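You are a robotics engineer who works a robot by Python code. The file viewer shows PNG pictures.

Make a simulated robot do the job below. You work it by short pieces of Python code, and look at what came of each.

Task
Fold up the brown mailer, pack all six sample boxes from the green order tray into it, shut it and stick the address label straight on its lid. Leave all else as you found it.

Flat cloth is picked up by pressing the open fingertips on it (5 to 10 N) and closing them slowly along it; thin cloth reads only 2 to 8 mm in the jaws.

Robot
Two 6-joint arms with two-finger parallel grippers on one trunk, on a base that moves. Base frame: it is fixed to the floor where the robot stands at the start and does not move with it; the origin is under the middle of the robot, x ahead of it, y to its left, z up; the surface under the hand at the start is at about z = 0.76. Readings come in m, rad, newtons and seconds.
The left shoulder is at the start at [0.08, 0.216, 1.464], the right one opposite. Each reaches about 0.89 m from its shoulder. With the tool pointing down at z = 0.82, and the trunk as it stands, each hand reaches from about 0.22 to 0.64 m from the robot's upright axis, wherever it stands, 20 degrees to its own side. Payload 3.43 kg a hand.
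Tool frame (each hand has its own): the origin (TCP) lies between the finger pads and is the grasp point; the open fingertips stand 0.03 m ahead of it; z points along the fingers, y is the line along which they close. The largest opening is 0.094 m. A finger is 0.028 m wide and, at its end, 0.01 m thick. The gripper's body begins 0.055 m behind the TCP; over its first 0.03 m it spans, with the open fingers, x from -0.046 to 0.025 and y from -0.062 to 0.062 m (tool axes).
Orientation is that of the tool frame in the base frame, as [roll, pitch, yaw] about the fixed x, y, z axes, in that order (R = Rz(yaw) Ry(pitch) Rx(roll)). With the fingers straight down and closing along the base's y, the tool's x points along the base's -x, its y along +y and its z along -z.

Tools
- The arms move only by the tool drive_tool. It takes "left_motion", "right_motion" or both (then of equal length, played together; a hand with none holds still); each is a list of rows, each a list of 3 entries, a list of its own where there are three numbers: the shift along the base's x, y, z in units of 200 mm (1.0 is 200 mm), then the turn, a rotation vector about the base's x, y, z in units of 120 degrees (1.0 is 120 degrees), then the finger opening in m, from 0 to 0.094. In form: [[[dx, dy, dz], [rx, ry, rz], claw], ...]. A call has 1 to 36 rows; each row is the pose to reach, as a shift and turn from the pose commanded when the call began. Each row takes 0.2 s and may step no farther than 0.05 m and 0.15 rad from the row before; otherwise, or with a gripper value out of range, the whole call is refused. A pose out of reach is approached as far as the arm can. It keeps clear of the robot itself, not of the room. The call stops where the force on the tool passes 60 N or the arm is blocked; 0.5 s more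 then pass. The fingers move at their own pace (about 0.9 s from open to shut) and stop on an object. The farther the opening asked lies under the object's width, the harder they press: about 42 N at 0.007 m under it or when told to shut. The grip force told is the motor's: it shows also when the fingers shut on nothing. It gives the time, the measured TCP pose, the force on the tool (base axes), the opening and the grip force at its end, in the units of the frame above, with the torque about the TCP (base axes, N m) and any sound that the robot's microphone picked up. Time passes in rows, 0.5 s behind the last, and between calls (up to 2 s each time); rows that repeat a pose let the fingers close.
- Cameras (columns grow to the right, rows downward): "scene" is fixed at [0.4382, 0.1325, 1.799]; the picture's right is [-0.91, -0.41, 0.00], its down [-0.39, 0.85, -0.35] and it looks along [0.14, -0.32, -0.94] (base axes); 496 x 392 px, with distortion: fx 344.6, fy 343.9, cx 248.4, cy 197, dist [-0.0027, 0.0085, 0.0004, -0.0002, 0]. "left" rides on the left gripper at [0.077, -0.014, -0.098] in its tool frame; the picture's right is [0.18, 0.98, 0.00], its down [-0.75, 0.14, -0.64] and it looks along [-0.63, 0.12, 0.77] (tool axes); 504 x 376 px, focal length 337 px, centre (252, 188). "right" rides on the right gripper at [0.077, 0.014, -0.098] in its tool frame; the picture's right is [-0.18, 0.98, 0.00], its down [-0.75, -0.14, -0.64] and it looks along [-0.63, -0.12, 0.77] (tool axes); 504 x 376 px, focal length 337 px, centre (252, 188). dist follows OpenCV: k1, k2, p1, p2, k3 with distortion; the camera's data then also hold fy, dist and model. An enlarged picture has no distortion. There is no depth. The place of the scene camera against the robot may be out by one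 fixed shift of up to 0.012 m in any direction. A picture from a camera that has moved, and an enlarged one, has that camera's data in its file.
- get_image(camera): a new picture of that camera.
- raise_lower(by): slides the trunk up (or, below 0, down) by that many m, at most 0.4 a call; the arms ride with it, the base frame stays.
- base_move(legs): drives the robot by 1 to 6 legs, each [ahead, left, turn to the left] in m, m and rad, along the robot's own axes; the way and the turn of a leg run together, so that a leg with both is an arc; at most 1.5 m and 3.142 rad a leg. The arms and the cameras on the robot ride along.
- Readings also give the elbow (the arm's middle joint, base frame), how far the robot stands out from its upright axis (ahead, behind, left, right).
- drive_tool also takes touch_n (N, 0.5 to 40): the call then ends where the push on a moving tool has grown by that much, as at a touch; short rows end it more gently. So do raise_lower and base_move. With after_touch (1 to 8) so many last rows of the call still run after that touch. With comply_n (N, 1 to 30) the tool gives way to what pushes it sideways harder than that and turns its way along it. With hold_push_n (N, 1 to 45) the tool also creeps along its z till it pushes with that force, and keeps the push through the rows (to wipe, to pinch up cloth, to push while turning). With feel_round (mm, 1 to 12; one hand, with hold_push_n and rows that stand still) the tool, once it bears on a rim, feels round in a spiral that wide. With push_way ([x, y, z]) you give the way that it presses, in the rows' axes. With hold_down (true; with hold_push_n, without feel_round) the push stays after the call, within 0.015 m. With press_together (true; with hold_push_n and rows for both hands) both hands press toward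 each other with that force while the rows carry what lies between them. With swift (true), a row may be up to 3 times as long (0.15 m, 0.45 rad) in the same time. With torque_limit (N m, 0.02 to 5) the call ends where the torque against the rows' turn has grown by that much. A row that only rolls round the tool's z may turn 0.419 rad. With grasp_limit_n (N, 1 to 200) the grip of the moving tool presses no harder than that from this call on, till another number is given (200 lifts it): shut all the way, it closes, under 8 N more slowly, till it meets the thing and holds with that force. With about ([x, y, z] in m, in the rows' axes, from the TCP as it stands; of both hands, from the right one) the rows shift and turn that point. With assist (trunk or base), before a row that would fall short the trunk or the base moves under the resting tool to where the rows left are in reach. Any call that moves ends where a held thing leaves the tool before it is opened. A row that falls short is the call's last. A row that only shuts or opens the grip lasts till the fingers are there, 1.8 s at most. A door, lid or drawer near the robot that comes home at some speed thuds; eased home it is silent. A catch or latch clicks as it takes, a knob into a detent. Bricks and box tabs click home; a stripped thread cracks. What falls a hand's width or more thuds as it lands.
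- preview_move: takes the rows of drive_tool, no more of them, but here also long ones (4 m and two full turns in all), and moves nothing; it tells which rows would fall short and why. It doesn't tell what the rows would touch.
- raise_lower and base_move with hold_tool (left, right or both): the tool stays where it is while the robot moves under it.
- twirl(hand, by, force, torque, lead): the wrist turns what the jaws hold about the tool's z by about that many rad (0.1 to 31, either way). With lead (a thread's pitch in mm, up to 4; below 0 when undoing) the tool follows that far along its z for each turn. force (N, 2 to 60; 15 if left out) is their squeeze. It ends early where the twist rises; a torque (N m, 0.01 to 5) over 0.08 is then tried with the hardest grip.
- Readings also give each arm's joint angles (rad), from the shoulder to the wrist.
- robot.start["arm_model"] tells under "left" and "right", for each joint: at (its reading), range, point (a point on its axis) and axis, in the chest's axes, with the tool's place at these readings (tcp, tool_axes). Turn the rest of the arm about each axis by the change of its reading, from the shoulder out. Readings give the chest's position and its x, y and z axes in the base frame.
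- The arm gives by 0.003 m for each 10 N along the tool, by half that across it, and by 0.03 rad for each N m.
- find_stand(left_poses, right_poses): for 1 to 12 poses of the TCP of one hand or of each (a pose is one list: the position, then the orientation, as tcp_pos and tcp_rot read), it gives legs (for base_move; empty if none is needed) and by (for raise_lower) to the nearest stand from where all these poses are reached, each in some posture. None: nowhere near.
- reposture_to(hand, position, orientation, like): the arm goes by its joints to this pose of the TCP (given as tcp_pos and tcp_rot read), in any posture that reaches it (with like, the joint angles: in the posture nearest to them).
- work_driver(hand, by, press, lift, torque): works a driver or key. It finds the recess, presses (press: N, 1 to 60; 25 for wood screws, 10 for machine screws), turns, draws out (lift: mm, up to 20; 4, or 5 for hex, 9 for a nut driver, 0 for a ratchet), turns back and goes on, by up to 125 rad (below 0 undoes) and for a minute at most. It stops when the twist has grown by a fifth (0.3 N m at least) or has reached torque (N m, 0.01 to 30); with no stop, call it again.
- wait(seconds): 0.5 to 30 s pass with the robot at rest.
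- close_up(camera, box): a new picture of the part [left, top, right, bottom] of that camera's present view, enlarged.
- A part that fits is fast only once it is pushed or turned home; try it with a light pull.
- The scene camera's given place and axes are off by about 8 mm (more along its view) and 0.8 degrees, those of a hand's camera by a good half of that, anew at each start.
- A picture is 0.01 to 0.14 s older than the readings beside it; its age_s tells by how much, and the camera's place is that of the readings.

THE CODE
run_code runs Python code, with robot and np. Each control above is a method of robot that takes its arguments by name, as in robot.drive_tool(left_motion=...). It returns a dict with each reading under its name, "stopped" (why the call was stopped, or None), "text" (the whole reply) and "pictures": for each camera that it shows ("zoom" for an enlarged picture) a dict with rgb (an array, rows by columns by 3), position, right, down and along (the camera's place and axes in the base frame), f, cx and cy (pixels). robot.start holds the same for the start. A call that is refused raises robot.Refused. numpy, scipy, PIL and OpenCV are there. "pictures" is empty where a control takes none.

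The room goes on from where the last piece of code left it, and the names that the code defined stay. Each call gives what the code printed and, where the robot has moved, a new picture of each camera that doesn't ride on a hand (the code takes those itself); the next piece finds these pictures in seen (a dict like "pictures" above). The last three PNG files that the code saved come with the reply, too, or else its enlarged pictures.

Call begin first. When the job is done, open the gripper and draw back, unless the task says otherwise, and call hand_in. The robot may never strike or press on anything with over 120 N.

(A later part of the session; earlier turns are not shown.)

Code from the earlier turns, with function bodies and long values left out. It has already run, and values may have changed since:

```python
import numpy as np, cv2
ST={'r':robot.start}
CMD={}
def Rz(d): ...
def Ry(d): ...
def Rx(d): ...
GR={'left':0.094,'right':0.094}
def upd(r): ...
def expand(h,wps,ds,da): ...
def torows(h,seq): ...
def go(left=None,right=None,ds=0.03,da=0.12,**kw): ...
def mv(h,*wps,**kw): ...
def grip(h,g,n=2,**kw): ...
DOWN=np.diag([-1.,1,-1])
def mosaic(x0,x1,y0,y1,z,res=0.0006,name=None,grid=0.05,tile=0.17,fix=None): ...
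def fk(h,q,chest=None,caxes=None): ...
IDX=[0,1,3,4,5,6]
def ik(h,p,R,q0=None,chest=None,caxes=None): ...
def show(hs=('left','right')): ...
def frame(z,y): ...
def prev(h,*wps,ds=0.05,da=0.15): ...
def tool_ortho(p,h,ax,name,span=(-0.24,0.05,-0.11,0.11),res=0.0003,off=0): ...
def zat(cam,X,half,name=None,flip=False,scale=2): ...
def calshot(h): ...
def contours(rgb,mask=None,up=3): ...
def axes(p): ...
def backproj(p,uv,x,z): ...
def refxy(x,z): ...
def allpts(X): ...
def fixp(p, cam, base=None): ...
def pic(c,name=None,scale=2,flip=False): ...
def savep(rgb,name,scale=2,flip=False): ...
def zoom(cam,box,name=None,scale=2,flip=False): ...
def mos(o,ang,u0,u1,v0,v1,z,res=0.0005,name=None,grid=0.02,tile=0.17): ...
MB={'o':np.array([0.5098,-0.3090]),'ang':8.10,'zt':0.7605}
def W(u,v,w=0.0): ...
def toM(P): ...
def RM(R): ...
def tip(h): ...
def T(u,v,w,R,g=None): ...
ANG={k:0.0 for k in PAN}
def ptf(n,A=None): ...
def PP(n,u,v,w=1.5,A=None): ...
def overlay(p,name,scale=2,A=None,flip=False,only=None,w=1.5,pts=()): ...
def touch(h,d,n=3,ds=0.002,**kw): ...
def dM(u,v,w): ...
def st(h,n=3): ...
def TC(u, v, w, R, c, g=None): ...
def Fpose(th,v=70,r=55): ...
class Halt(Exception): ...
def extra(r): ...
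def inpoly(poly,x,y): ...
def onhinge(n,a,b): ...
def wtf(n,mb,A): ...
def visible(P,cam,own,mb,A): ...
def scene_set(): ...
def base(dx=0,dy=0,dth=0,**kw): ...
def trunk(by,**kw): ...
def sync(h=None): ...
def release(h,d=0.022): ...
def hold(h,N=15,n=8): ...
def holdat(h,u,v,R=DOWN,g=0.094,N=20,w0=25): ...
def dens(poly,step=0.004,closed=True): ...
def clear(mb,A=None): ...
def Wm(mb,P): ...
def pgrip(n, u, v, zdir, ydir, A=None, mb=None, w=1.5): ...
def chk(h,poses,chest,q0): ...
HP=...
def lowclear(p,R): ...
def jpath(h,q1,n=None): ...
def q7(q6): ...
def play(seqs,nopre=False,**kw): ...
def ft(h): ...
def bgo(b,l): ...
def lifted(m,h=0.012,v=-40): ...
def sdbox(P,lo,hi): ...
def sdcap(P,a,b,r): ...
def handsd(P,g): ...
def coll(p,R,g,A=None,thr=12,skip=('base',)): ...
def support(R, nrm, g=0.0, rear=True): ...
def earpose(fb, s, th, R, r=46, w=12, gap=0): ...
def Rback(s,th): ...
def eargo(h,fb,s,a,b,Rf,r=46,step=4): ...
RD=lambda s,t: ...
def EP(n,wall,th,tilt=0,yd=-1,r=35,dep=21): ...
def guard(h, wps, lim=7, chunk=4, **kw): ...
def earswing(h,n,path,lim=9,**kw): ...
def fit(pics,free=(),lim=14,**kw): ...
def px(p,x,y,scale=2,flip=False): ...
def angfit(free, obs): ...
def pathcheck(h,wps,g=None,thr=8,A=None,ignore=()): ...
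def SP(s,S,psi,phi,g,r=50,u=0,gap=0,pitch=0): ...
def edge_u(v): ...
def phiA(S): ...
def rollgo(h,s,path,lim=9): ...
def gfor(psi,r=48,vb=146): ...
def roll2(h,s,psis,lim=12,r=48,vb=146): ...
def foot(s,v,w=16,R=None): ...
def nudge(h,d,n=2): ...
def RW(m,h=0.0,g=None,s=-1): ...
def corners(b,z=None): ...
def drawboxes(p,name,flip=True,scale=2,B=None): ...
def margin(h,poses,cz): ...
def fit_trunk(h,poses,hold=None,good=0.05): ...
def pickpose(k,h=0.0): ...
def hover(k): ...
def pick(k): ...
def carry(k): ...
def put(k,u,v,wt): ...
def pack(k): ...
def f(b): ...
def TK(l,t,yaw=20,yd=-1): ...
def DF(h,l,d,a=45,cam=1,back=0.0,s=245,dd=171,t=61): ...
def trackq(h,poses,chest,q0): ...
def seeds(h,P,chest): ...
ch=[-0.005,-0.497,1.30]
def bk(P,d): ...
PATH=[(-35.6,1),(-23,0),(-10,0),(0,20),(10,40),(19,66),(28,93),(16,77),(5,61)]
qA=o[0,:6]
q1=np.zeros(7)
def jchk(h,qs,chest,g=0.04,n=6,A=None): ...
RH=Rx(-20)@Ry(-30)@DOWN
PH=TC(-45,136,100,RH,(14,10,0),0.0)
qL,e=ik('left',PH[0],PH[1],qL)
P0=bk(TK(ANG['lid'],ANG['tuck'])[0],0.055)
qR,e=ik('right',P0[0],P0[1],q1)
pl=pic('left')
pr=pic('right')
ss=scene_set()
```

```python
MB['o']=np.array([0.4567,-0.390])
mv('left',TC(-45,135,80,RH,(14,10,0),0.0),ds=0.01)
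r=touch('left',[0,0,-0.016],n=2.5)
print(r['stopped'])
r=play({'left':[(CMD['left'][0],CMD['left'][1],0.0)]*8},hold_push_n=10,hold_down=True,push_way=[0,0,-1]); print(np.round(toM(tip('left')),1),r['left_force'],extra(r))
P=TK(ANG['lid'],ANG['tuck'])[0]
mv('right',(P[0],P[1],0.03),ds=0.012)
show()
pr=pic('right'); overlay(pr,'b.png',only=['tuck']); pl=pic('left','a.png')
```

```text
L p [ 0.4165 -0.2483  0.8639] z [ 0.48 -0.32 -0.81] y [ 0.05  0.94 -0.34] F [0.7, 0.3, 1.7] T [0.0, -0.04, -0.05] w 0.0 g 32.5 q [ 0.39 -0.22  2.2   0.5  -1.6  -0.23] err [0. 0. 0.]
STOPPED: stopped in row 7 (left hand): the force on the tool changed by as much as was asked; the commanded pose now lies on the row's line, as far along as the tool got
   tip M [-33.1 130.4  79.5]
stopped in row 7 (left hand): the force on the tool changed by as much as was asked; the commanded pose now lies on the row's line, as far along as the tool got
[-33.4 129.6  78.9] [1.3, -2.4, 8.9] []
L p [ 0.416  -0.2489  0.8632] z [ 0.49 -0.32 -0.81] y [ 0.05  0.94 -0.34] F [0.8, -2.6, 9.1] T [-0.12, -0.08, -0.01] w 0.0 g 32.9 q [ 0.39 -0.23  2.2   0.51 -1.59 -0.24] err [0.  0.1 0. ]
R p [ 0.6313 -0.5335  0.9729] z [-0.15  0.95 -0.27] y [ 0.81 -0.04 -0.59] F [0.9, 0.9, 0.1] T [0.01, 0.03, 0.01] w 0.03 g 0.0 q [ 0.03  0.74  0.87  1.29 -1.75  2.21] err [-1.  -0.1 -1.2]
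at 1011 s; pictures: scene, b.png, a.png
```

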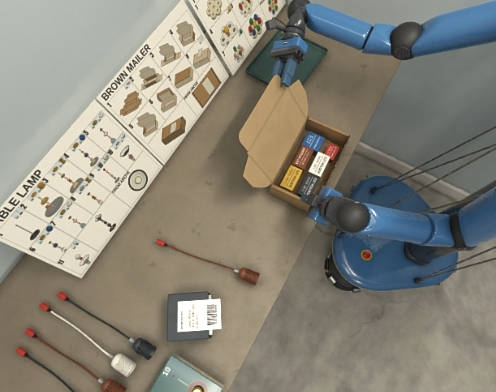

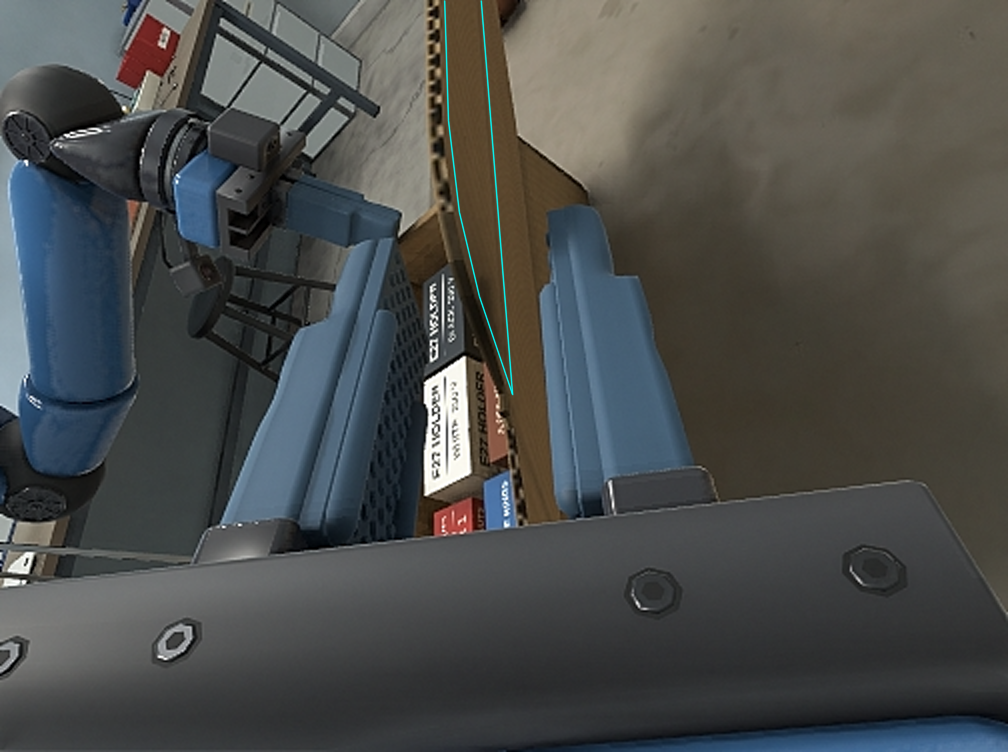

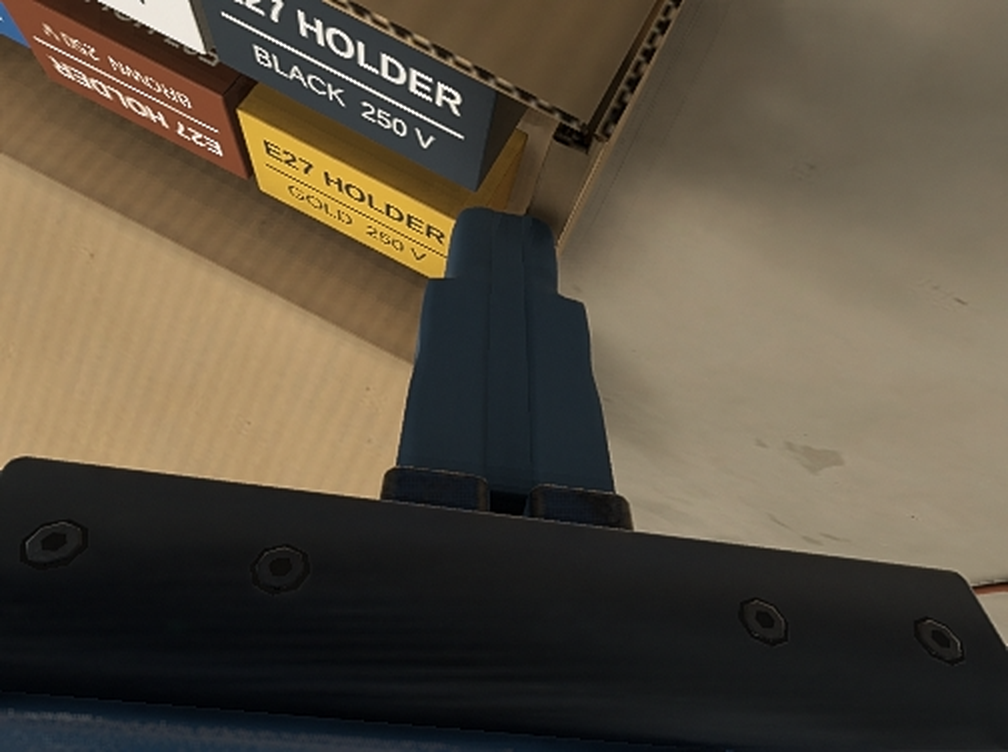

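```python
grip('right',0.0,3); show(['right'])
def dense(P,n=3):
    out=[]
    for a,b in zip(P[:-1],P[1:]):
        for k in range(1,n+1): out.append(tuple(np.array(a)+(np.array(b)-np.array(a))*k/n))
    return out
PATH=[(-35.6,1),(-23,0),(-10,0),(0,20),(10,40),(19,66)]
for a,b in zip(PATH[:-1],PATH[1:]):
    mv('right',*[TK(l,t)[0] for l,t in dense([a,b],4)])
    r=ST['r']; F=np.array(r['right_force']); print(b,np.round(F@Rz(MB['ang']),1),np.round(r['right_ft_torque'],2),r['right_gripper_width'],r['left_force'])
    if np.linalg.norm(F)>8: break
ANG['lid'],ANG['tuck']=b
overlay(pic('right'),'b.png',only=['tuck','lid','DR','F','SR']); overlay(pic('scene'),'c.png',flip=True,only=['tuck','lid','DR','DL','F','SR'])
```

```text
R p [ 0.6318 -0.5336  0.9728] z [-0.15  0.95 -0.28] y [ 0.8  -0.05 -0.6 ] F [0.1, -0.6, 0.0] T [0.02, -0.03, 0.03] w 0.0017 g 41.7 q [ 0.03  0.74  0.86  1.29 -1.76  2.22] err [-0.4 -0.2 -1. ]
(-23, 0) [ 0.8 -0.9 -1.9] [-0.25 -0.03  0.04] 0.0017 [-0.7, -1.2, 9.5]
(-10, 0) [ 1.3 -1.4 -0.6] [-0.22 -0.06 -0.05] 0.0017 [-0.5, -0.3, 8.8]
(0, 20) [-1.7  1.4 -4.4] [-0.06  0.36  0.08] 0.0017 [-0.3, -1.5, 9.9]
(10, 40) [-1.3  1.1 -2. ] [-0.11  0.39  0.08] 0.0017 [-0.9, -0.9, 9.5]
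(19, 66) [-0.6 -1.3 -1.5] [-0.02  0.35  0.07] 0.0017 [0.8, 0.8, 9.7]
at 1021 s; pictures: scene, b.png, c.png
```

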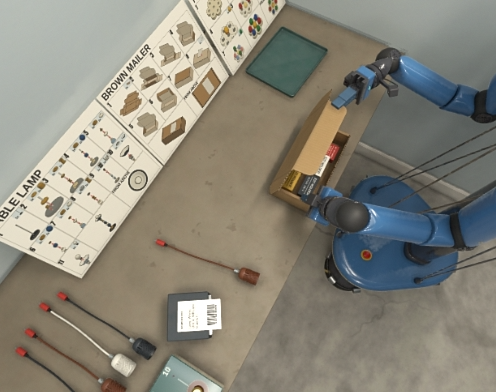

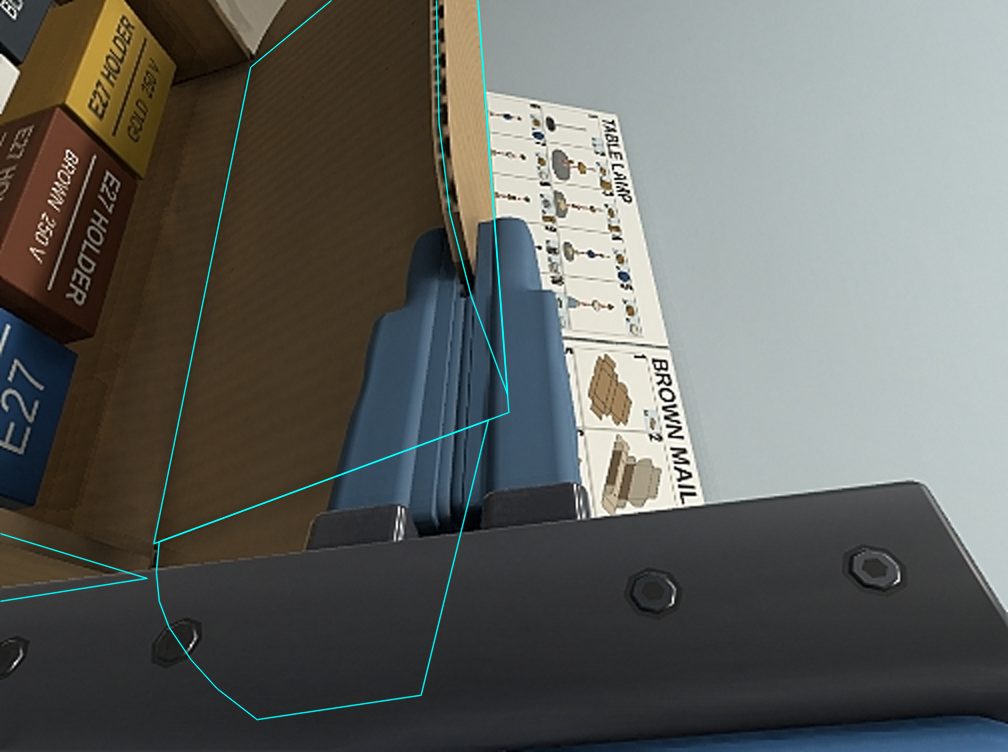

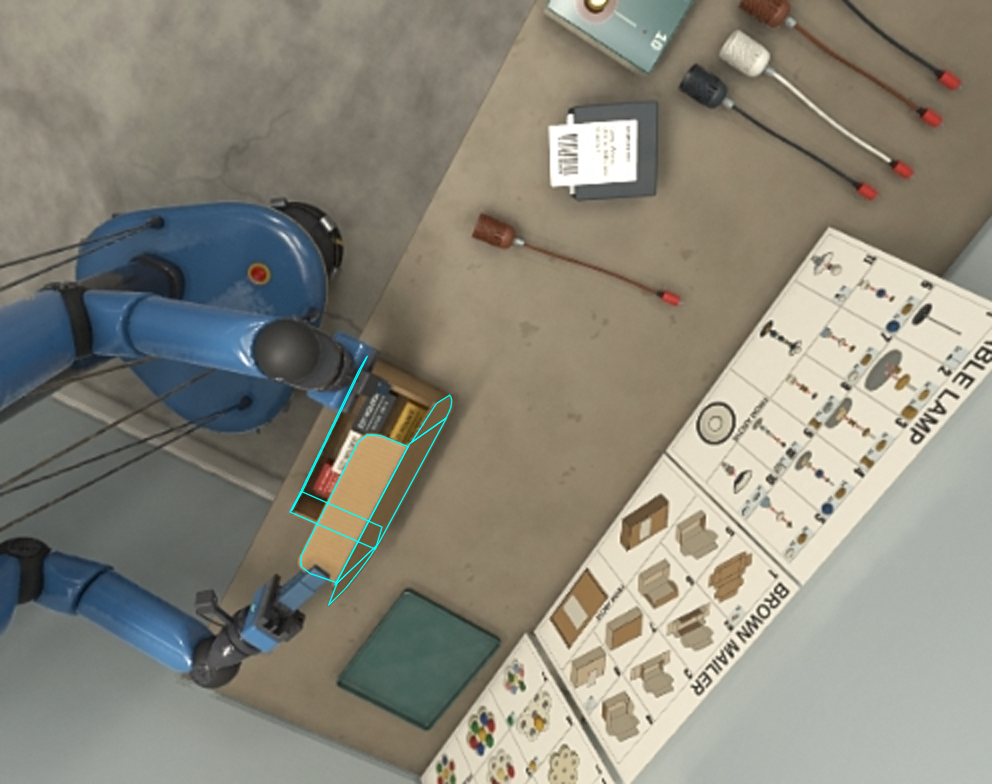

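```python
print(coll(*CMD['left'],0.0,dict(ANG,lid=26,tuck=100),thr=40))
PATH=[(19,66),(23,83),(26,100),(16,84),(4,68)]
for a,b in zip(PATH[:-1],PATH[1:]):
    mv('right',*[TK(l,t)[0] for l,t in dense([a,b],4)])
    r=ST['r']; F=np.array(r['right_force']); print(b,np.round(F@Rz(MB['ang']),1),np.round(r['right_ft_torque'],2),r['right_gripper_width'],r['left_force'],np.round(np.array(r['right_joint angles'])[IDX],2))
    if np.linalg.norm(F)>8: raise Halt('force')
ANG['lid'],ANG['tuck']=b
grip('right',0.05,2)
show()
pr=pic('right'); ss=scene_set()
fit([pr]+ss,['lid','tuck','DL','DR'])
overlay(pr,'b.png',only=['tuck','lid','DR','F','SR']); overlay(pic('scene'),'c.png',flip=True,only=['tuck','lid','DR','DL','F','SR'])
```

```text
{'F:tip': 23, 'F:fing': 25, 'tuck:fing': 39, 'tuck:body': 21, 'eFL:tip': 2, 'eFL:fing': 23, 'eBL:tip': 39, 'SL:tip': 1, 'SL:fing': 19, 'TL:tip': -1, 'TL:fing': 19, 'IL:tip': -1, 'IL:fing': 21}
(23, 83) [-1.7  0.   1.7] [-0.04  0.14  0.24] 0.0017 [0.1, -0.4, 9.5] [-0.   -0.2   1.88  1.62 -1.17 -0.16]
(26, 100) [-2.2 -2.3  2. ] [-0.09  0.11  0.31] 0.0017 [1.6, -0.8, 9.5] [-0.   -0.17  1.74  1.78 -1.23 -0.65]
(16, 84) [-0.4 -3.   1.5] [-0.01  0.04  0.25] 0.0017 [0.6, -1.0, 11.3] [-0.   -0.16  1.89  1.56 -1.17  0.  ]
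(4, 68) [ 0.2  0.1 -1.7] [-0.03  0.08 -0.02] 0.0017 [0.3, 0.0, 10.4] [ 0.   -0.05  1.96  1.33 -1.25  0.72]
L p [ 0.4148 -0.2489  0.8632] z [ 0.49 -0.33 -0.81] y [ 0.06  0.94 -0.34] F [1.8, 1.1, 9.8] T [-0.04, -0.12, 0.02] w 0.0 g 32.8 q [ 0.39 -0.23  2.2   0.51 -1.58 -0.25] err [-1.2  0.1  0. ]
R p [ 0.4835 -0.5258  0.9866] z [ 0.37  0.92 -0.12] y [ 0.33 -0.02  0.94] F [0.5, 0.2, -0.5] T [0.03, 0.02, 0.02] w 0.0504 g 0.1 q [ 0.   -0.04  1.96  1.32 -1.26  0.73] err [ 0.9 -0.8  0.8]
fit o [ 0.4577 -0.3889] ang -3.11 {'lid': 5.2, 'tuck': 60.3, 'DL': -0.6, 'DR': -11.4}
at 1027 s; pictures: scene, b.png, c.png
```

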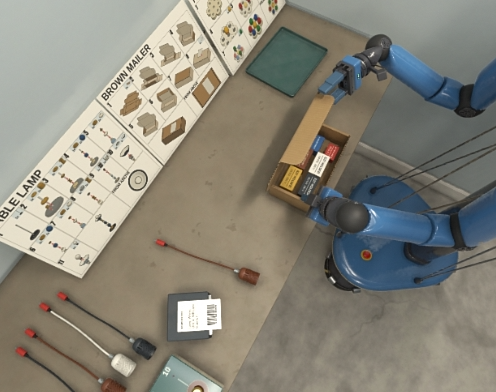

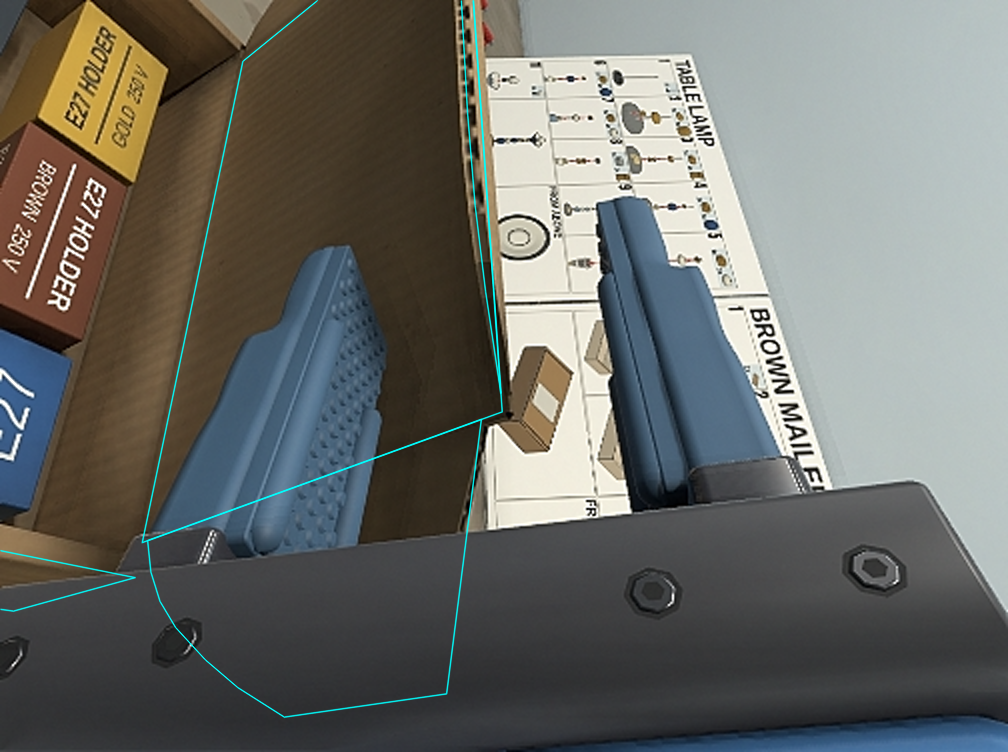

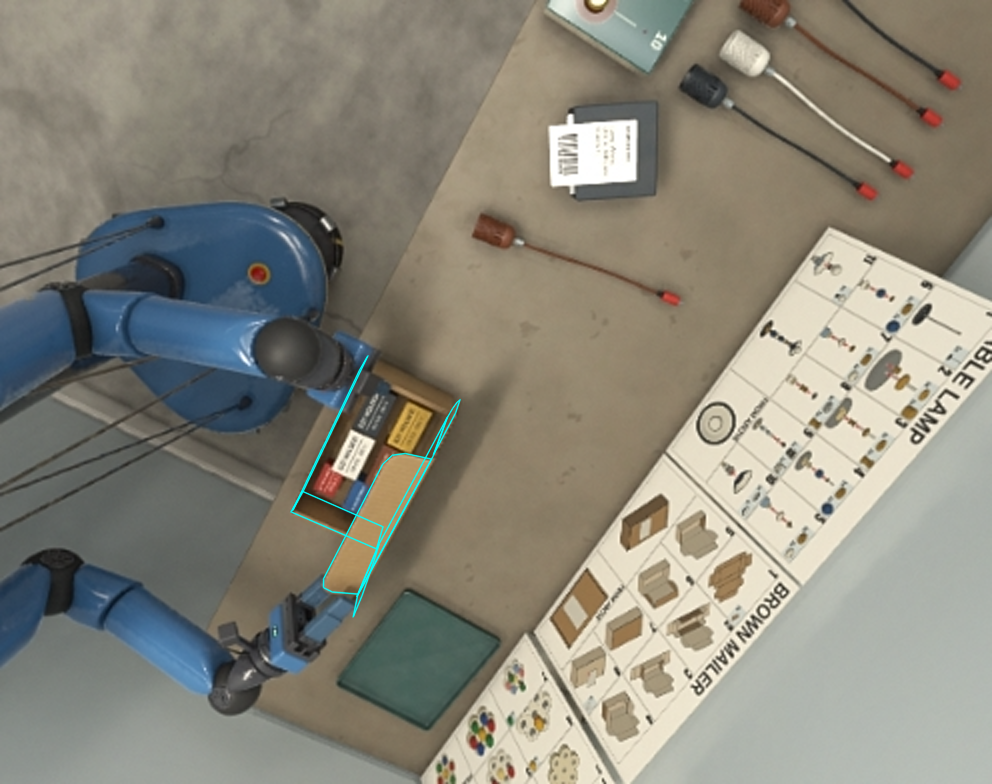

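```python
ANG['DR']=0.0; ANG['DL']=0.0
P=CMD['right']; mv('right',(P[0]+dM(0,-90,15) if 0 else P[0]+Rz(MB['ang'])@np.array([-0.02,-0.09,0.015]),P[1]))
release('left')
mv('left',(CMD['left'][0]+[0,0.03,0.06],CMD['left'][1]))
show()
BP=[(5,0),(5,15),(5,30),(5,45),(5,60),(5,75),(5,94),(13,94),(21,94),(30,94),(40,94),(46,94),(52,94)]
for ch in ([-0.17,-0.365,1.20],[-0.14,-0.365,1.22],[-0.14,-0.365,1.17]):
  for h in ('left','right'):
    poses=[DF(h,5,0,cam=-1,back=0.05)[0]]+[DF(h,l,d,cam=-1)[0] for l,d in BP]+[DF(h,52,94,cam=-1,back=0.05)[0]]
    q0=np.zeros(7); q0[IDX]=[0.2,1.0,0.8,0.8*(1 if h=='right' else 1),-1.8,-1.4]
    ss_=[s for s in seeds(h,poses[0],ch) if s[5]<0]
    for q in ss_:
        o=trackq(h,poses,ch,q); print(h,ch); print(np.round(o[[0,1,3,5,7,9,11,12,13,14]],2))
```

```text
L p [ 0.4042 -0.212   0.9372] z [ 0.48 -0.33 -0.81] y [ 0.05  0.94 -0.35] F [-0.8, 0.1, -0.4] T [-0.01, -0.03, 0.0] w 0.0 g 32.8 q [ 0.53 -0.12  2.35  0.59 -1.88 -0.21] err [-1.  -0.2  0.9]
R p [ 0.4599 -0.6136  1.0003] z [ 0.37  0.92 -0.12] y [ 0.33 -0.02  0.94] F [0.1, -0.1, 0.6] T [-0.03, 0.02, 0.02] w 0.0504 g 0.0 q [ 0.28 -0.06  2.03  1.42 -1.52  0.72] err [ 1.7  0.5 -0.4]
left [-0.17, -0.365, 1.2]
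[[ 0.2   1.03  0.94  0.86 -1.98 -1.5   0.  ]
 [ 0.15  0.97  0.95  0.84 -1.91 -1.51  0.  ]
 [ 0.14  0.64  1.57  0.76 -1.76 -0.94  0.  ]
 [-0.    0.44  1.92  0.4  -1.59 -0.42  0.  ]
 [-0.29  0.4   1.98 -0.22 -1.55  0.21  0.  ]
 [-0.33  0.14  2.09 -0.32 -1.14  0.31  0.  ]
 [-0.36 -0.08  2.   -0.69 -0.57  0.69  0.  ]
 [-0.37 -0.11  1.92 -1.01 -0.43  1.02  0.  ]
 [-0.37 -0.13  1.82 -1.53 -0.36  1.55  0.  ]
 [-0.44 -0.25  1.92 -1.61 -0.43  1.62  0.  ]]
at 1031 s; pictures: scene
```

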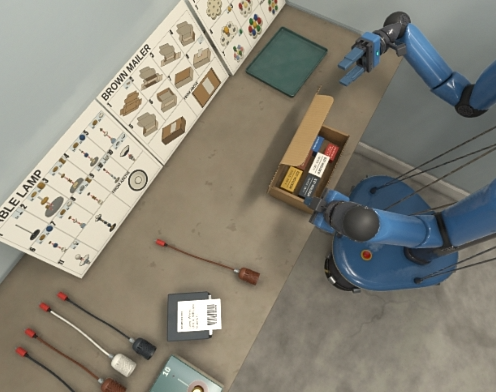

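```python
QS={'left':np.array([0.2,1.03,0,0.94,0.86,-1.98,-1.5]),'right':np.array([0.2,1.03,0,0.94,0.86,-1.98,-1.5])}
BP2=[(5,0),(5,30),(5,60),(5,94),(21,94),(32,94),(40,94),(46,94),(52,94)]
for a in (42,50):
  PS={h:[DF(h,5,0,a=a,cam=-1,back=0.04)[0]]+[DF(h,l,d,a=a,cam=-1)[0] for l,d in BP2]+[DF(h,52,94,a=a,cam=-1,back=0.04)[0]] for h in QS}
  for cx in (-0.2,-0.16,-0.12):
    for cz in (1.22,1.27,1.32):
        ch=[cx,-0.372,cz]; s=''
        for h in QS:
            o=trackq(h,PS[h],ch,QS[h]); s+=' | %s e%.1f el %.2f-%.2f q6 %.2f..%.2f q2 %.2f q5 %.2f q7 %.2f'%(h[0],o[:,6].max(),o[:,2].min(),o[:,2].max(),o[:,4].min(),o[:,4].max(),o[:,1].min(),o[:,3].min(),o[:,5].max())
        print(a,cx,cz,s)
```

```text
42 -0.2 1.22  | l e0.0 el 0.64-1.97 q6 -1.84..-0.31 q2 -0.16 q5 -1.46 q7 1.49 | r e0.0 el 0.93-2.02 q6 -1.93..-0.42 q2 -0.19 q5 -1.51 q7 1.53
42 -0.2 1.27  | l e0.0 el 0.45-1.87 q6 -1.73..-0.33 q2 -0.15 q5 -1.90 q7 1.96 | r e0.0 el 0.83-1.92 q6 -1.84..-0.43 q2 -0.18 q5 -1.82 q7 1.88
42 -0.2 1.32  | l e164.3 el 0.03-0.22 q6 -1.55..-0.97 q2 0.52 q5 -2.76 q7 2.98 | r e0.0 el 0.67-1.81 q6 -1.74..-0.41 q2 -0.14 q5 -2.12 q7 2.21
42 -0.16 1.22  | l e0.0 el 1.02-2.10 q6 -1.99..-0.35 q2 -0.27 q5 -1.51 q7 1.54 | r e5.9 el 1.20-2.14 q6 -2.01..-0.46 q2 -0.30 q5 -1.54 q7 1.57
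42 -0.16 1.27  | l e0.0 el 0.93-2.00 q6 -1.91..-0.36 q2 -0.25 q5 -1.86 q7 1.92 | r e0.0 el 1.13-2.04 q6 -1.95..-0.47 q2 -0.28 q5 -1.80 q7 1.87
42 -0.16 1.32  | l e0.0 el 0.80-1.88 q6 -1.81..-0.35 q2 -0.21 q5 -2.20 q7 2.29 | r e0.0 el 1.02-1.92 q6 -1.87..-0.46 q2 -0.24 q5 -2.07 q7 2.17
42 -0.12 1.22  | l e17.7 el 1.27-2.21 q6 -2.01..-0.41 q2 -0.37 q5 -1.57 q7 1.60 | r e24.6 el 1.43-2.26 q6 -2.01..-0.52 q2 -0.40 q5 -1.59 q7 1.62
42 -0.12 1.27  | l e0.0 el 1.20-2.11 q6 -2.01..-0.41 q2 -0.35 q5 -1.86 q7 1.93 | r e7.5 el 1.35-2.15 q6 -2.01..-0.52 q2 -0.38 q5 -1.80 q7 1.88
42 -0.12 1.32  | l e0.0 el 1.10-1.99 q6 -1.92..-0.40 q2 -0.31 q5 -2.14 q7 2.23 | r e0.0 el 1.26-2.03 q6 -1.95..-0.51 q2 -0.33 q5 -2.04 q7 2.14
50 -0.2 1.22  | l e0.0 el 0.41-1.96 q6 -1.77..-0.32 q2 -0.14 q5 -2.13 q7 2.15 | r e0.0 el 0.84-2.00 q6 -1.89..-0.42 q2 -0.17 q5 -2.01 q7 2.03
50 -0.2 1.27  | l e174.7 el 0.03-0.22 q6 -1.64..-1.07 q2 0.55 q5 -2.78 q7 2.98 | r e0.0 el 0.71-1.89 q6 -1.80..-0.43 q2 -0.14 q5 -2.26 q7 2.31
50 -0.2 1.32  | l e158.1 el 0.03-0.22 q6 -1.56..-0.92 q2 0.51 q5 -2.79 q7 3.00 | r e0.0 el 0.45-1.77 q6 -1.69..-0.42 q2 -0.08 q5 -2.43 q7 2.52
50 -0.16 1.22  | l e0.0 el 0.92-2.08 q6 -1.95..-0.36 q2 -0.24 q5 -2.08 q7 2.10 | r e0.0 el 1.13-2.12 q6 -1.99..-0.46 q2 -0.27 q5 -1.99 q7 2.00
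50 -0.16 1.27  | l e0.0 el 0.82-1.97 q6 -1.87..-0.36 q2 -0.21 q5 -2.34 q7 2.39 | r e0.0 el 1.04-2.01 q6 -1.92..-0.47 q2 -0.24 q5 -2.21 q7 2.26
50 -0.16 1.32  | l e0.0 el 0.63-1.85 q6 -1.77..-0.36 q2 -0.15 q5 -2.51 q7 2.59 | r e0.0 el 0.91-1.90 q6 -1.83..-0.47 q2 -0.18 q5 -2.38 q7 2.47
50 -0.12 1.22  | l e7.3 el 1.20-2.19 q6 -2.01..-0.41 q2 -0.34 q5 -2.05 q7 2.07 | r e13.2 el 1.36-2.23 q6 -2.01..-0.52 q2 -0.37 q5 -1.97 q7 1.99
50 -0.12 1.27  | l e0.0 el 1.12-2.07 q6 -1.97..-0.41 q2 -0.31 q5 -2.28 q7 2.33 | r e0.0 el 1.28-2.13 q6 -2.00..-0.52 q2 -0.33 q5 -2.17 q7 2.22
50 -0.12 1.32  | l e0.0 el 1.00-1.97 q6 -1.89..-0.42 q2 -0.25 q5 -2.44 q7 2.53 | r e0.0 el 1.17-2.02 q6 -1.92..-0.52 q2 -0.28 q5 -2.32 q7 2.42
at 1031 s; pictures: none, as the robot has not moved
```

```python
x,y,th=ST['r']['robot x, y, heading']
base(-0.17-x,-0.365-y,-th-0.0)
trunk(1.27-ST['r']['chest position'][2])
ch=ST['r']['chest position']
QP={}
for h in QS:
    P=DF(h,5,0,a=42,cam=-1,back=0.045)[0]; QP[h],e=ik(h,P[0],P[1],QS[h]); print(h,np.round(QP[h][IDX],2),e)
    jchk(h,[np.array(ST['r'][h+'_joint angles'])[IDX],QP[h][IDX]],ch,n=8)
```

```text
base [-0.1631, -0.363, 0.0] None []
trunk [-0.1635, -0.3637, 1.2692] None []
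left [ 0.18  0.93  0.94  0.77 -1.9  -1.58] 7.733369581343077e-12
[ 0.291 -0.075  0.895] {} 9 [-0.11  0.05]
[ 0.334 -0.076  0.891] {} 9 [-0.11  0.05]
[ 0.377 -0.081  0.894] {} 0.097 [-0.12  0.05]
[ 0.417 -0.091  0.902] {} 0.106 [-0.13  0.05]
[ 0.454 -0.105  0.916] {} 0.121 [-0.14  0.05]
[ 0.486 -0.124  0.935] {} 0.142 [-0.16  0.04]
[ 0.513 -0.146  0.96 ] {'DL:tip': 32} 0.168 [-0.18  0.02]
[ 0.535 -0.172  0.988] {'DL:tip': 30} 0.195 [-0.2 -0. ]
right [ 0.29  0.84  1.12  0.8  -1.96 -1.51] 2.3524746355554363e-10
[ 0.335 -0.493  0.954] {} 0.151 [-0.7  -0.46]
[ 0.368 -0.508  0.944] {} 0.143 [-0.71 -0.47]
[ 0.399 -0.524  0.938] {} 0.141 [-0.72 -0.48]
[ 0.428 -0.541  0.938] {} 0.14 [-0.74 -0.5 ]
[ 0.454 -0.558  0.943] {'lid:tip': 36, 'DR:tip': 25, 'DR:fing': 25} 0.146 [-0.75 -0.52]
[ 0.477 -0.577  0.953] {'lid:tip': 36, 'DR:tip': 1, 'DR:fing': 5} 0.158 [-0.76 -0.54]
[ 0.496 -0.595  0.968] {'DR:tip': 2, 'DR:fing': 24} 0.176 [-0.77 -0.56]
[ 0.511 -0.613  0.988] {'DR:tip': 30} 0.195 [-0.78 -0.58]
at 1034 s; pictures: scene
```

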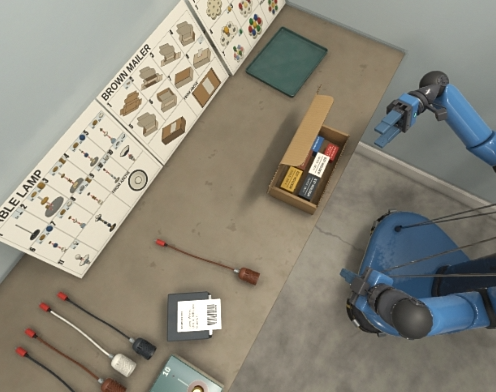

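```python
WPT={'right':[0.42,0.5,1.75,0.85,-1.85,-1.2],'left':[0.25,0.55,1.7,0.7,-1.85,-1.2]}
for h in QS: jchk(h,[np.array(ST['r'][h+'_joint angles'])[IDX],WPT[h],QP[h][IDX]],ch,n=5)
GR['left']=GR['right']=0.04
for h in QS:
    w=jpath(h,WPT[h]); assert not pathcheck(h,w,thr=20); mv(h,*w)
    w=jpath(h,QP[h]); assert not pathcheck(h,w,thr=15); mv(h,*w)
show()
pl=pic('left'); pr=pic('right'); ss=scene_set()
fit([pl,pr]+ss,['lid','tuck','DL','DR'])
overlay(pl,'a.png'); overlay(pr,'b.png'); overlay(pic('scene'),'c.png',flip=True)
```

```text
[ 0.294 -0.079  0.912] {} 9 [-0.11  0.04]
[ 0.342 -0.084  0.924] {} 0.145 [-0.12  0.04]
[ 0.388 -0.096  0.943] {} 0.15 [-0.13  0.04]
[ 0.433 -0.114  0.968] {} 0.173 [-0.15  0.04]
[ 0.473 -0.137  0.998] {} 0.201 [-0.17  0.02]
[ 0.491 -0.142  0.992] {} 0.196 [-0.18  0.02]
[ 0.507 -0.148  0.988] {} 0.192 [-0.18  0.02]
[ 0.519 -0.155  0.986] {'DL:tip': 37} 0.191 [-0.19  0.01]
[ 0.529 -0.163  0.986] {'DL:tip': 33} 0.192 [-0.19  0.  ]
[ 0.535 -0.172  0.988] {'DL:tip': 30} 0.195 [-0.2 -0. ]
[ 0.335 -0.506  0.965] {} 0.169 [-0.7  -0.47]
[ 0.368 -0.536  0.966] {} 0.169 [-0.73 -0.5 ]
[ 0.398 -0.572  0.972] {} 0.176 [-0.76 -0.53]
[ 0.424 -0.611  0.985] {} 0.193 [-0.78 -0.57]
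[ 0.446 -0.654  1.003] {} 0.208 [-0.81 -0.62]
[ 0.464 -0.649  0.997] {} 0.202 [-0.81 -0.61]
[ 0.479 -0.642  0.992] {} 0.197 [-0.81 -0.61]
[ 0.492 -0.634  0.989] {} 0.194 [-0.8 -0.6]
[ 0.503 -0.624  0.987] {'DR:tip': 36} 0.194 [-0.79 -0.59]
[ 0.511 -0.613  0.988] {'DR:tip': 30} 0.195 [-0.78 -0.58]
L p [ 0.5341 -0.1714  0.9898] z [ 0.01 -0.67 -0.74] y [ 1.   -0.05  0.07] F [-0.5, 0.4, 0.7] T [0.03, 0.01, 0.04] w 0.0402 g 0.1 q [ 0.18  0.93  0.94  0.78 -1.9  -1.59] err [ 0.2 -1.2  0.5]
R p [ 0.5104 -0.6125  0.9873] z [ 0.09  0.67 -0.74] y [-1.    0.06 -0.07] F [-0.3, -0.3, -0.2] T [0.01, -0.01, -0.01] w 0.0401 g 0.0 q [ 0.29  0.83  1.13  0.8  -1.96 -1.51] err [ 0.5 -0.5 -0.9]
fit o [ 0.4573 -0.387 ] ang -2.02 {'lid': 4.4, 'tuck': 65.3, 'DL': 0.0, 'DR': -0.4}
at 1048 s; pictures: scene, a.png, b.png, c.png
```

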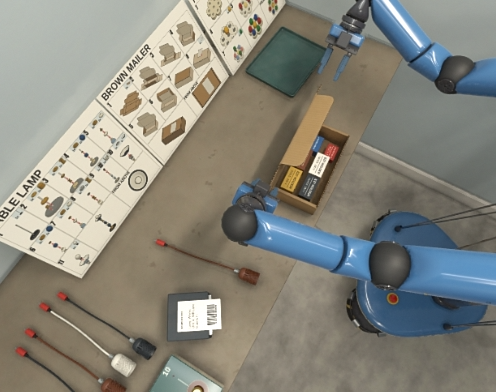

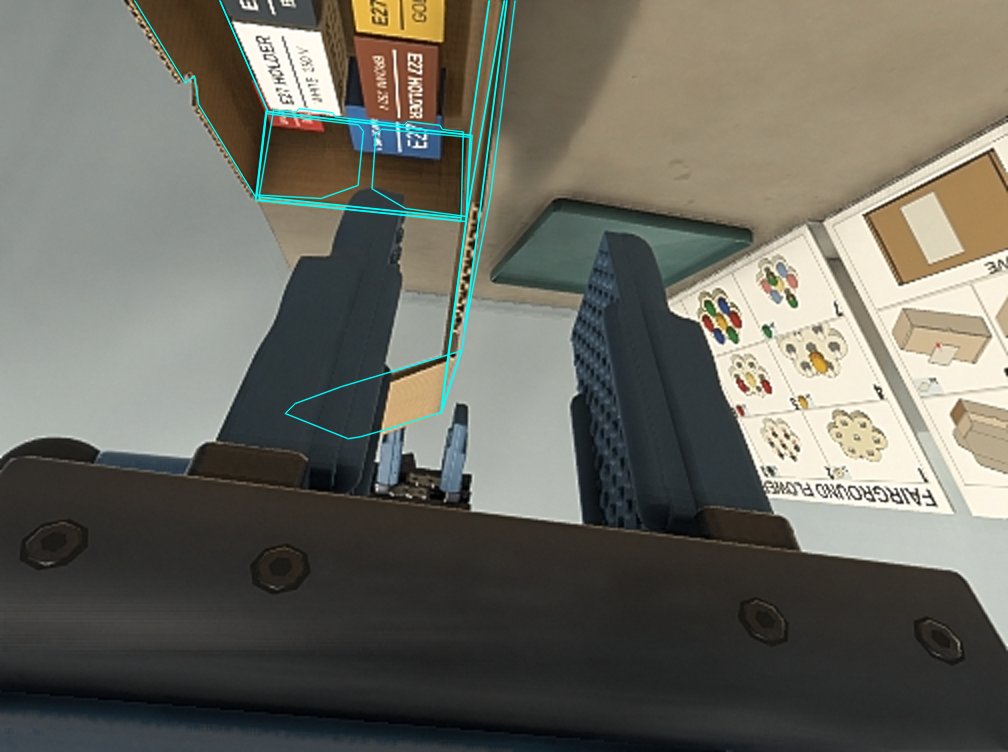

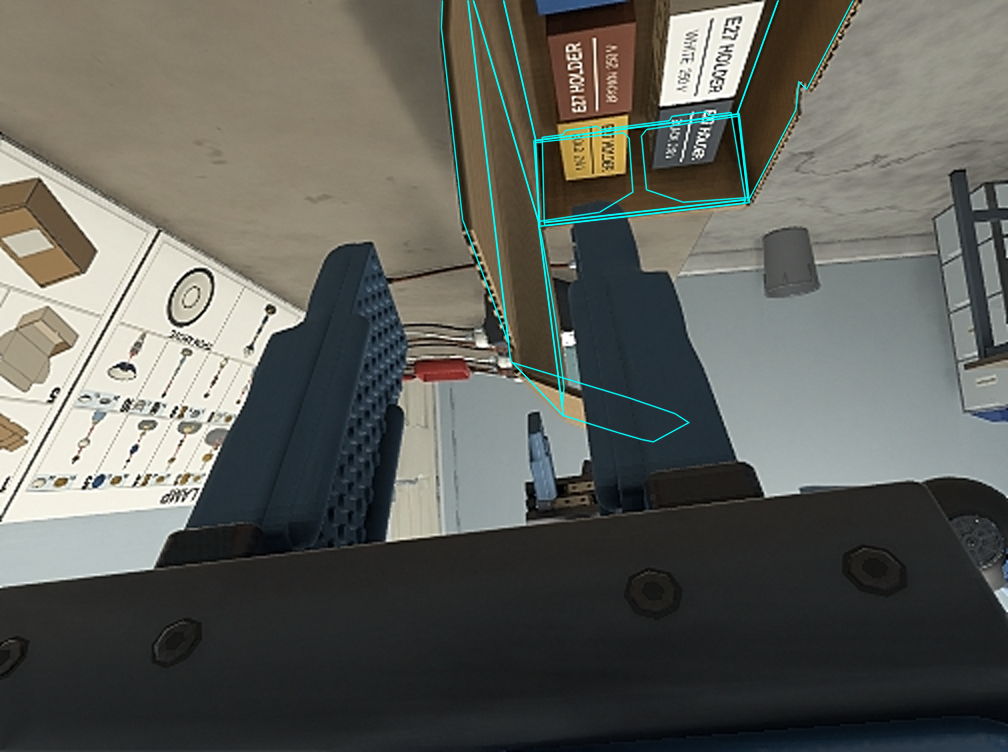

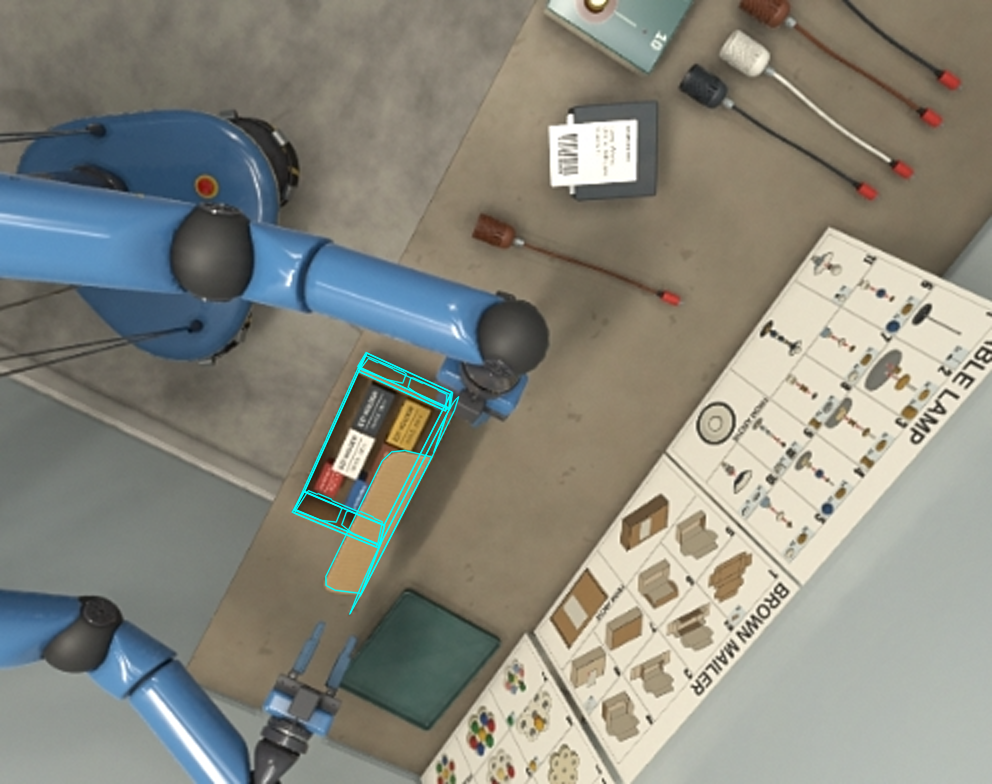

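```python
o0,a0,A0=MB['o'].copy(),MB['ang'],dict(ANG)
for nm,ps in [('scene',ss),('left',[pl]),('right',[pr]),('hands',[pl,pr])]:
    MB['o'],MB['ang']=o0.copy(),a0; ANG.update(A0); print(nm,end=' '); fit(ps,['lid','tuck'])
MB['o'],MB['ang']=o0.copy(),a0; ANG.update(A0)
z=zat('scene',W(0,0,50),80); overlay(z,'a.png',flip=True,only=['F','TL','TR','SL','SR','tuck','lid','DL','DR'],scale=2.5)
```

```text
scene fit o [ 0.4577 -0.3869] ang -1.97 {'lid': 5.7, 'tuck': 58.6}
left fit o [ 0.4524 -0.3842] ang -0.44 {'lid': 2.9, 'tuck': 68.0}
right fit o [ 0.4545 -0.405 ] ang -4.62 {'lid': 0.6, 'tuck': 65.3}
hands fit o [ 0.4519 -0.406 ] ang -2.55 {'lid': 2.3, 'tuck': 70.5}
at 1048 s; pictures: a.png
```

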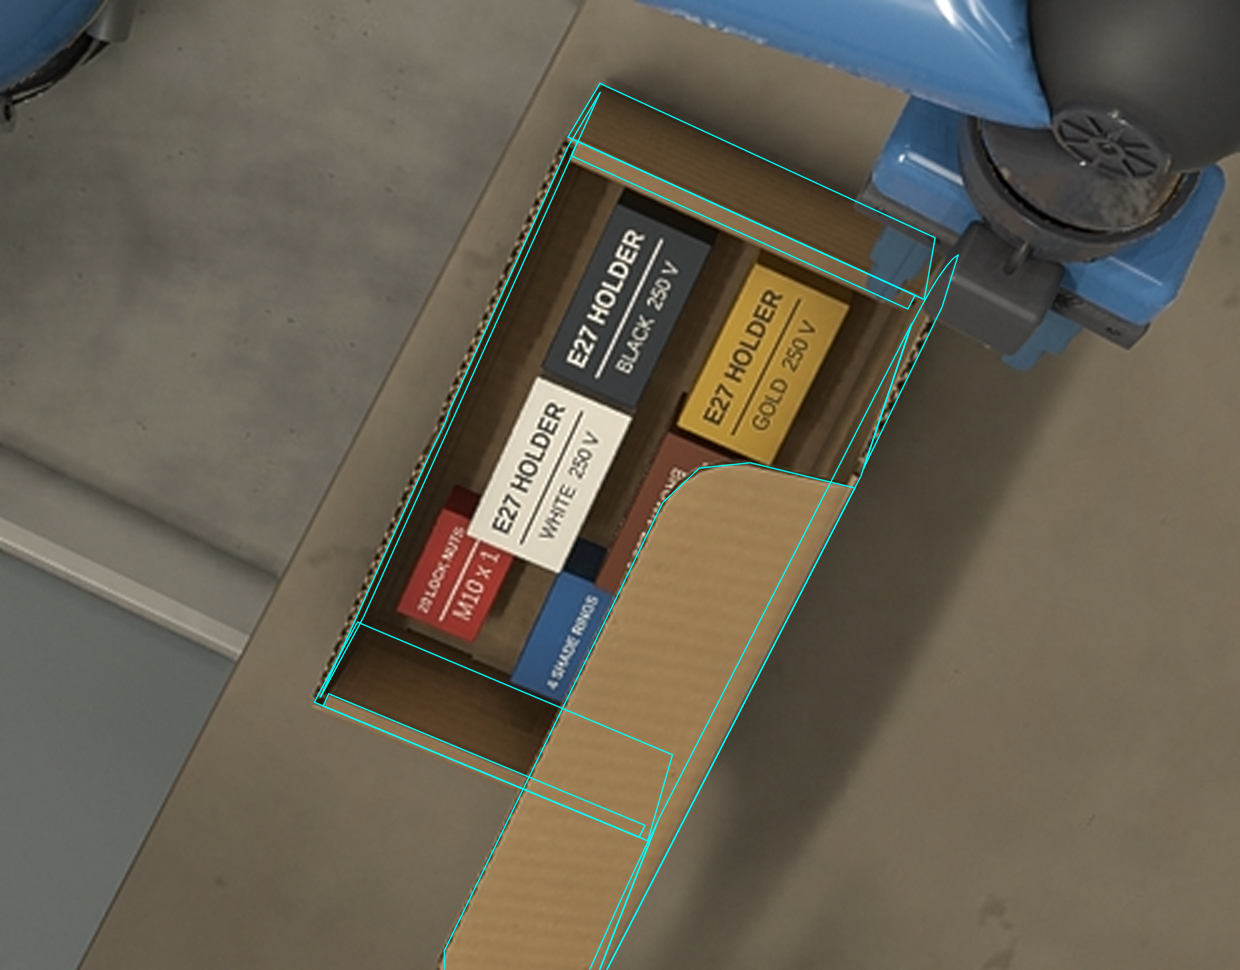

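```python
MB['o']=np.array([0.4563,-0.387]); MB['ang']=-2.0; ANG['lid']=4.4; ANG['DL']=ANG['DR']=0.0; ANG['tuck']=63
def both(ld,g=None,back=0.0,**kw):
    seqs={h:[DF(h,l,d,a=42,cam=-1,back=back)[0]+(GR[h] if g is None else g,) for l,d in ld] for h in ('left','right')}
    r=play(seqs,**kw); Z=Rz(MB['ang'])
    print(np.round(ld[-1],1),'L',np.round(np.array(r['left_force'])@Z,1),np.round(np.array(r['left_ft_torque'])@Z,2),r['left_gripper_width'],'R',np.round(np.array(r['right_force'])@Z,1),np.round(np.array(r['right_ft_torque'])@Z,2),r['right_gripper_width'],extra(r))
    return r
go(left=[DF('left',4.4,0,a=42,cam=-1)[0]+(0.03,)],right=[DF('right',4.4,0,a=42,cam=-1)[0]+(0.03,)],ds=0.012)
show()
both([(4.4,0)]*4,g=0.0,grasp_limit_n=22)
show()
pl=pic('left'); pr=pic('right'); overlay(pl,'a.png',only=['DL','lid']); overlay(pr,'b.png',only=['DR','lid'])
```

```text
L p [ 0.5319 -0.1987  0.9535] z [ 0.02 -0.67 -0.74] y [ 1.   -0.03  0.05] F [-0.2, -0.1, -0.8] T [0.01, 0.02, -0.02] w 0.0302 g 0.0 q [ 0.14  0.88  0.94  0.76 -1.83 -1.57] err [ 0.4 -0.2 -0.8]
R p [ 0.5182 -0.5824  0.9537] z [ 0.07  0.66 -0.74] y [-1.    0.04 -0.06] F [-0.5, -0.1, 0.1] T [0.03, 0.0, -0.02] w 0.0299 g 0.0 q [ 0.23  0.82  1.04  0.77 -1.88 -1.55] err [ 0.1 -1.5 -0.7]
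[4.4 0. ] L [-0.2  0.4  0.2] [-0.01 -0.01  0.  ] 0.0039 R [ 0.2 -0.7 -0.7] [-0.04 -0.03  0.03] 0.0038 []
L p [ 0.5323 -0.1978  0.9554] z [ 0.02 -0.67 -0.74] y [ 1.   -0.03  0.06] F [-0.2, 0.4, 0.2] T [-0.01, -0.01, 0.0] w 0.0039 g 0.1 q [ 0.14  0.87  0.94  0.76 -1.83 -1.57] err [0.7 0.5 0.7]
R p [ 0.5181 -0.5809  0.9545] z [ 0.06  0.67 -0.74] y [-1.    0.04 -0.05] F [0.2, -0.7, -0.7] T [-0.04, -0.03, 0.03] w 0.0038 g 0.3 q [ 0.23  0.82  1.03  0.77 -1.88 -1.55] err [ 0.  -0.4 -0.1]
at 1051 s; pictures: scene, a.png, b.png
```

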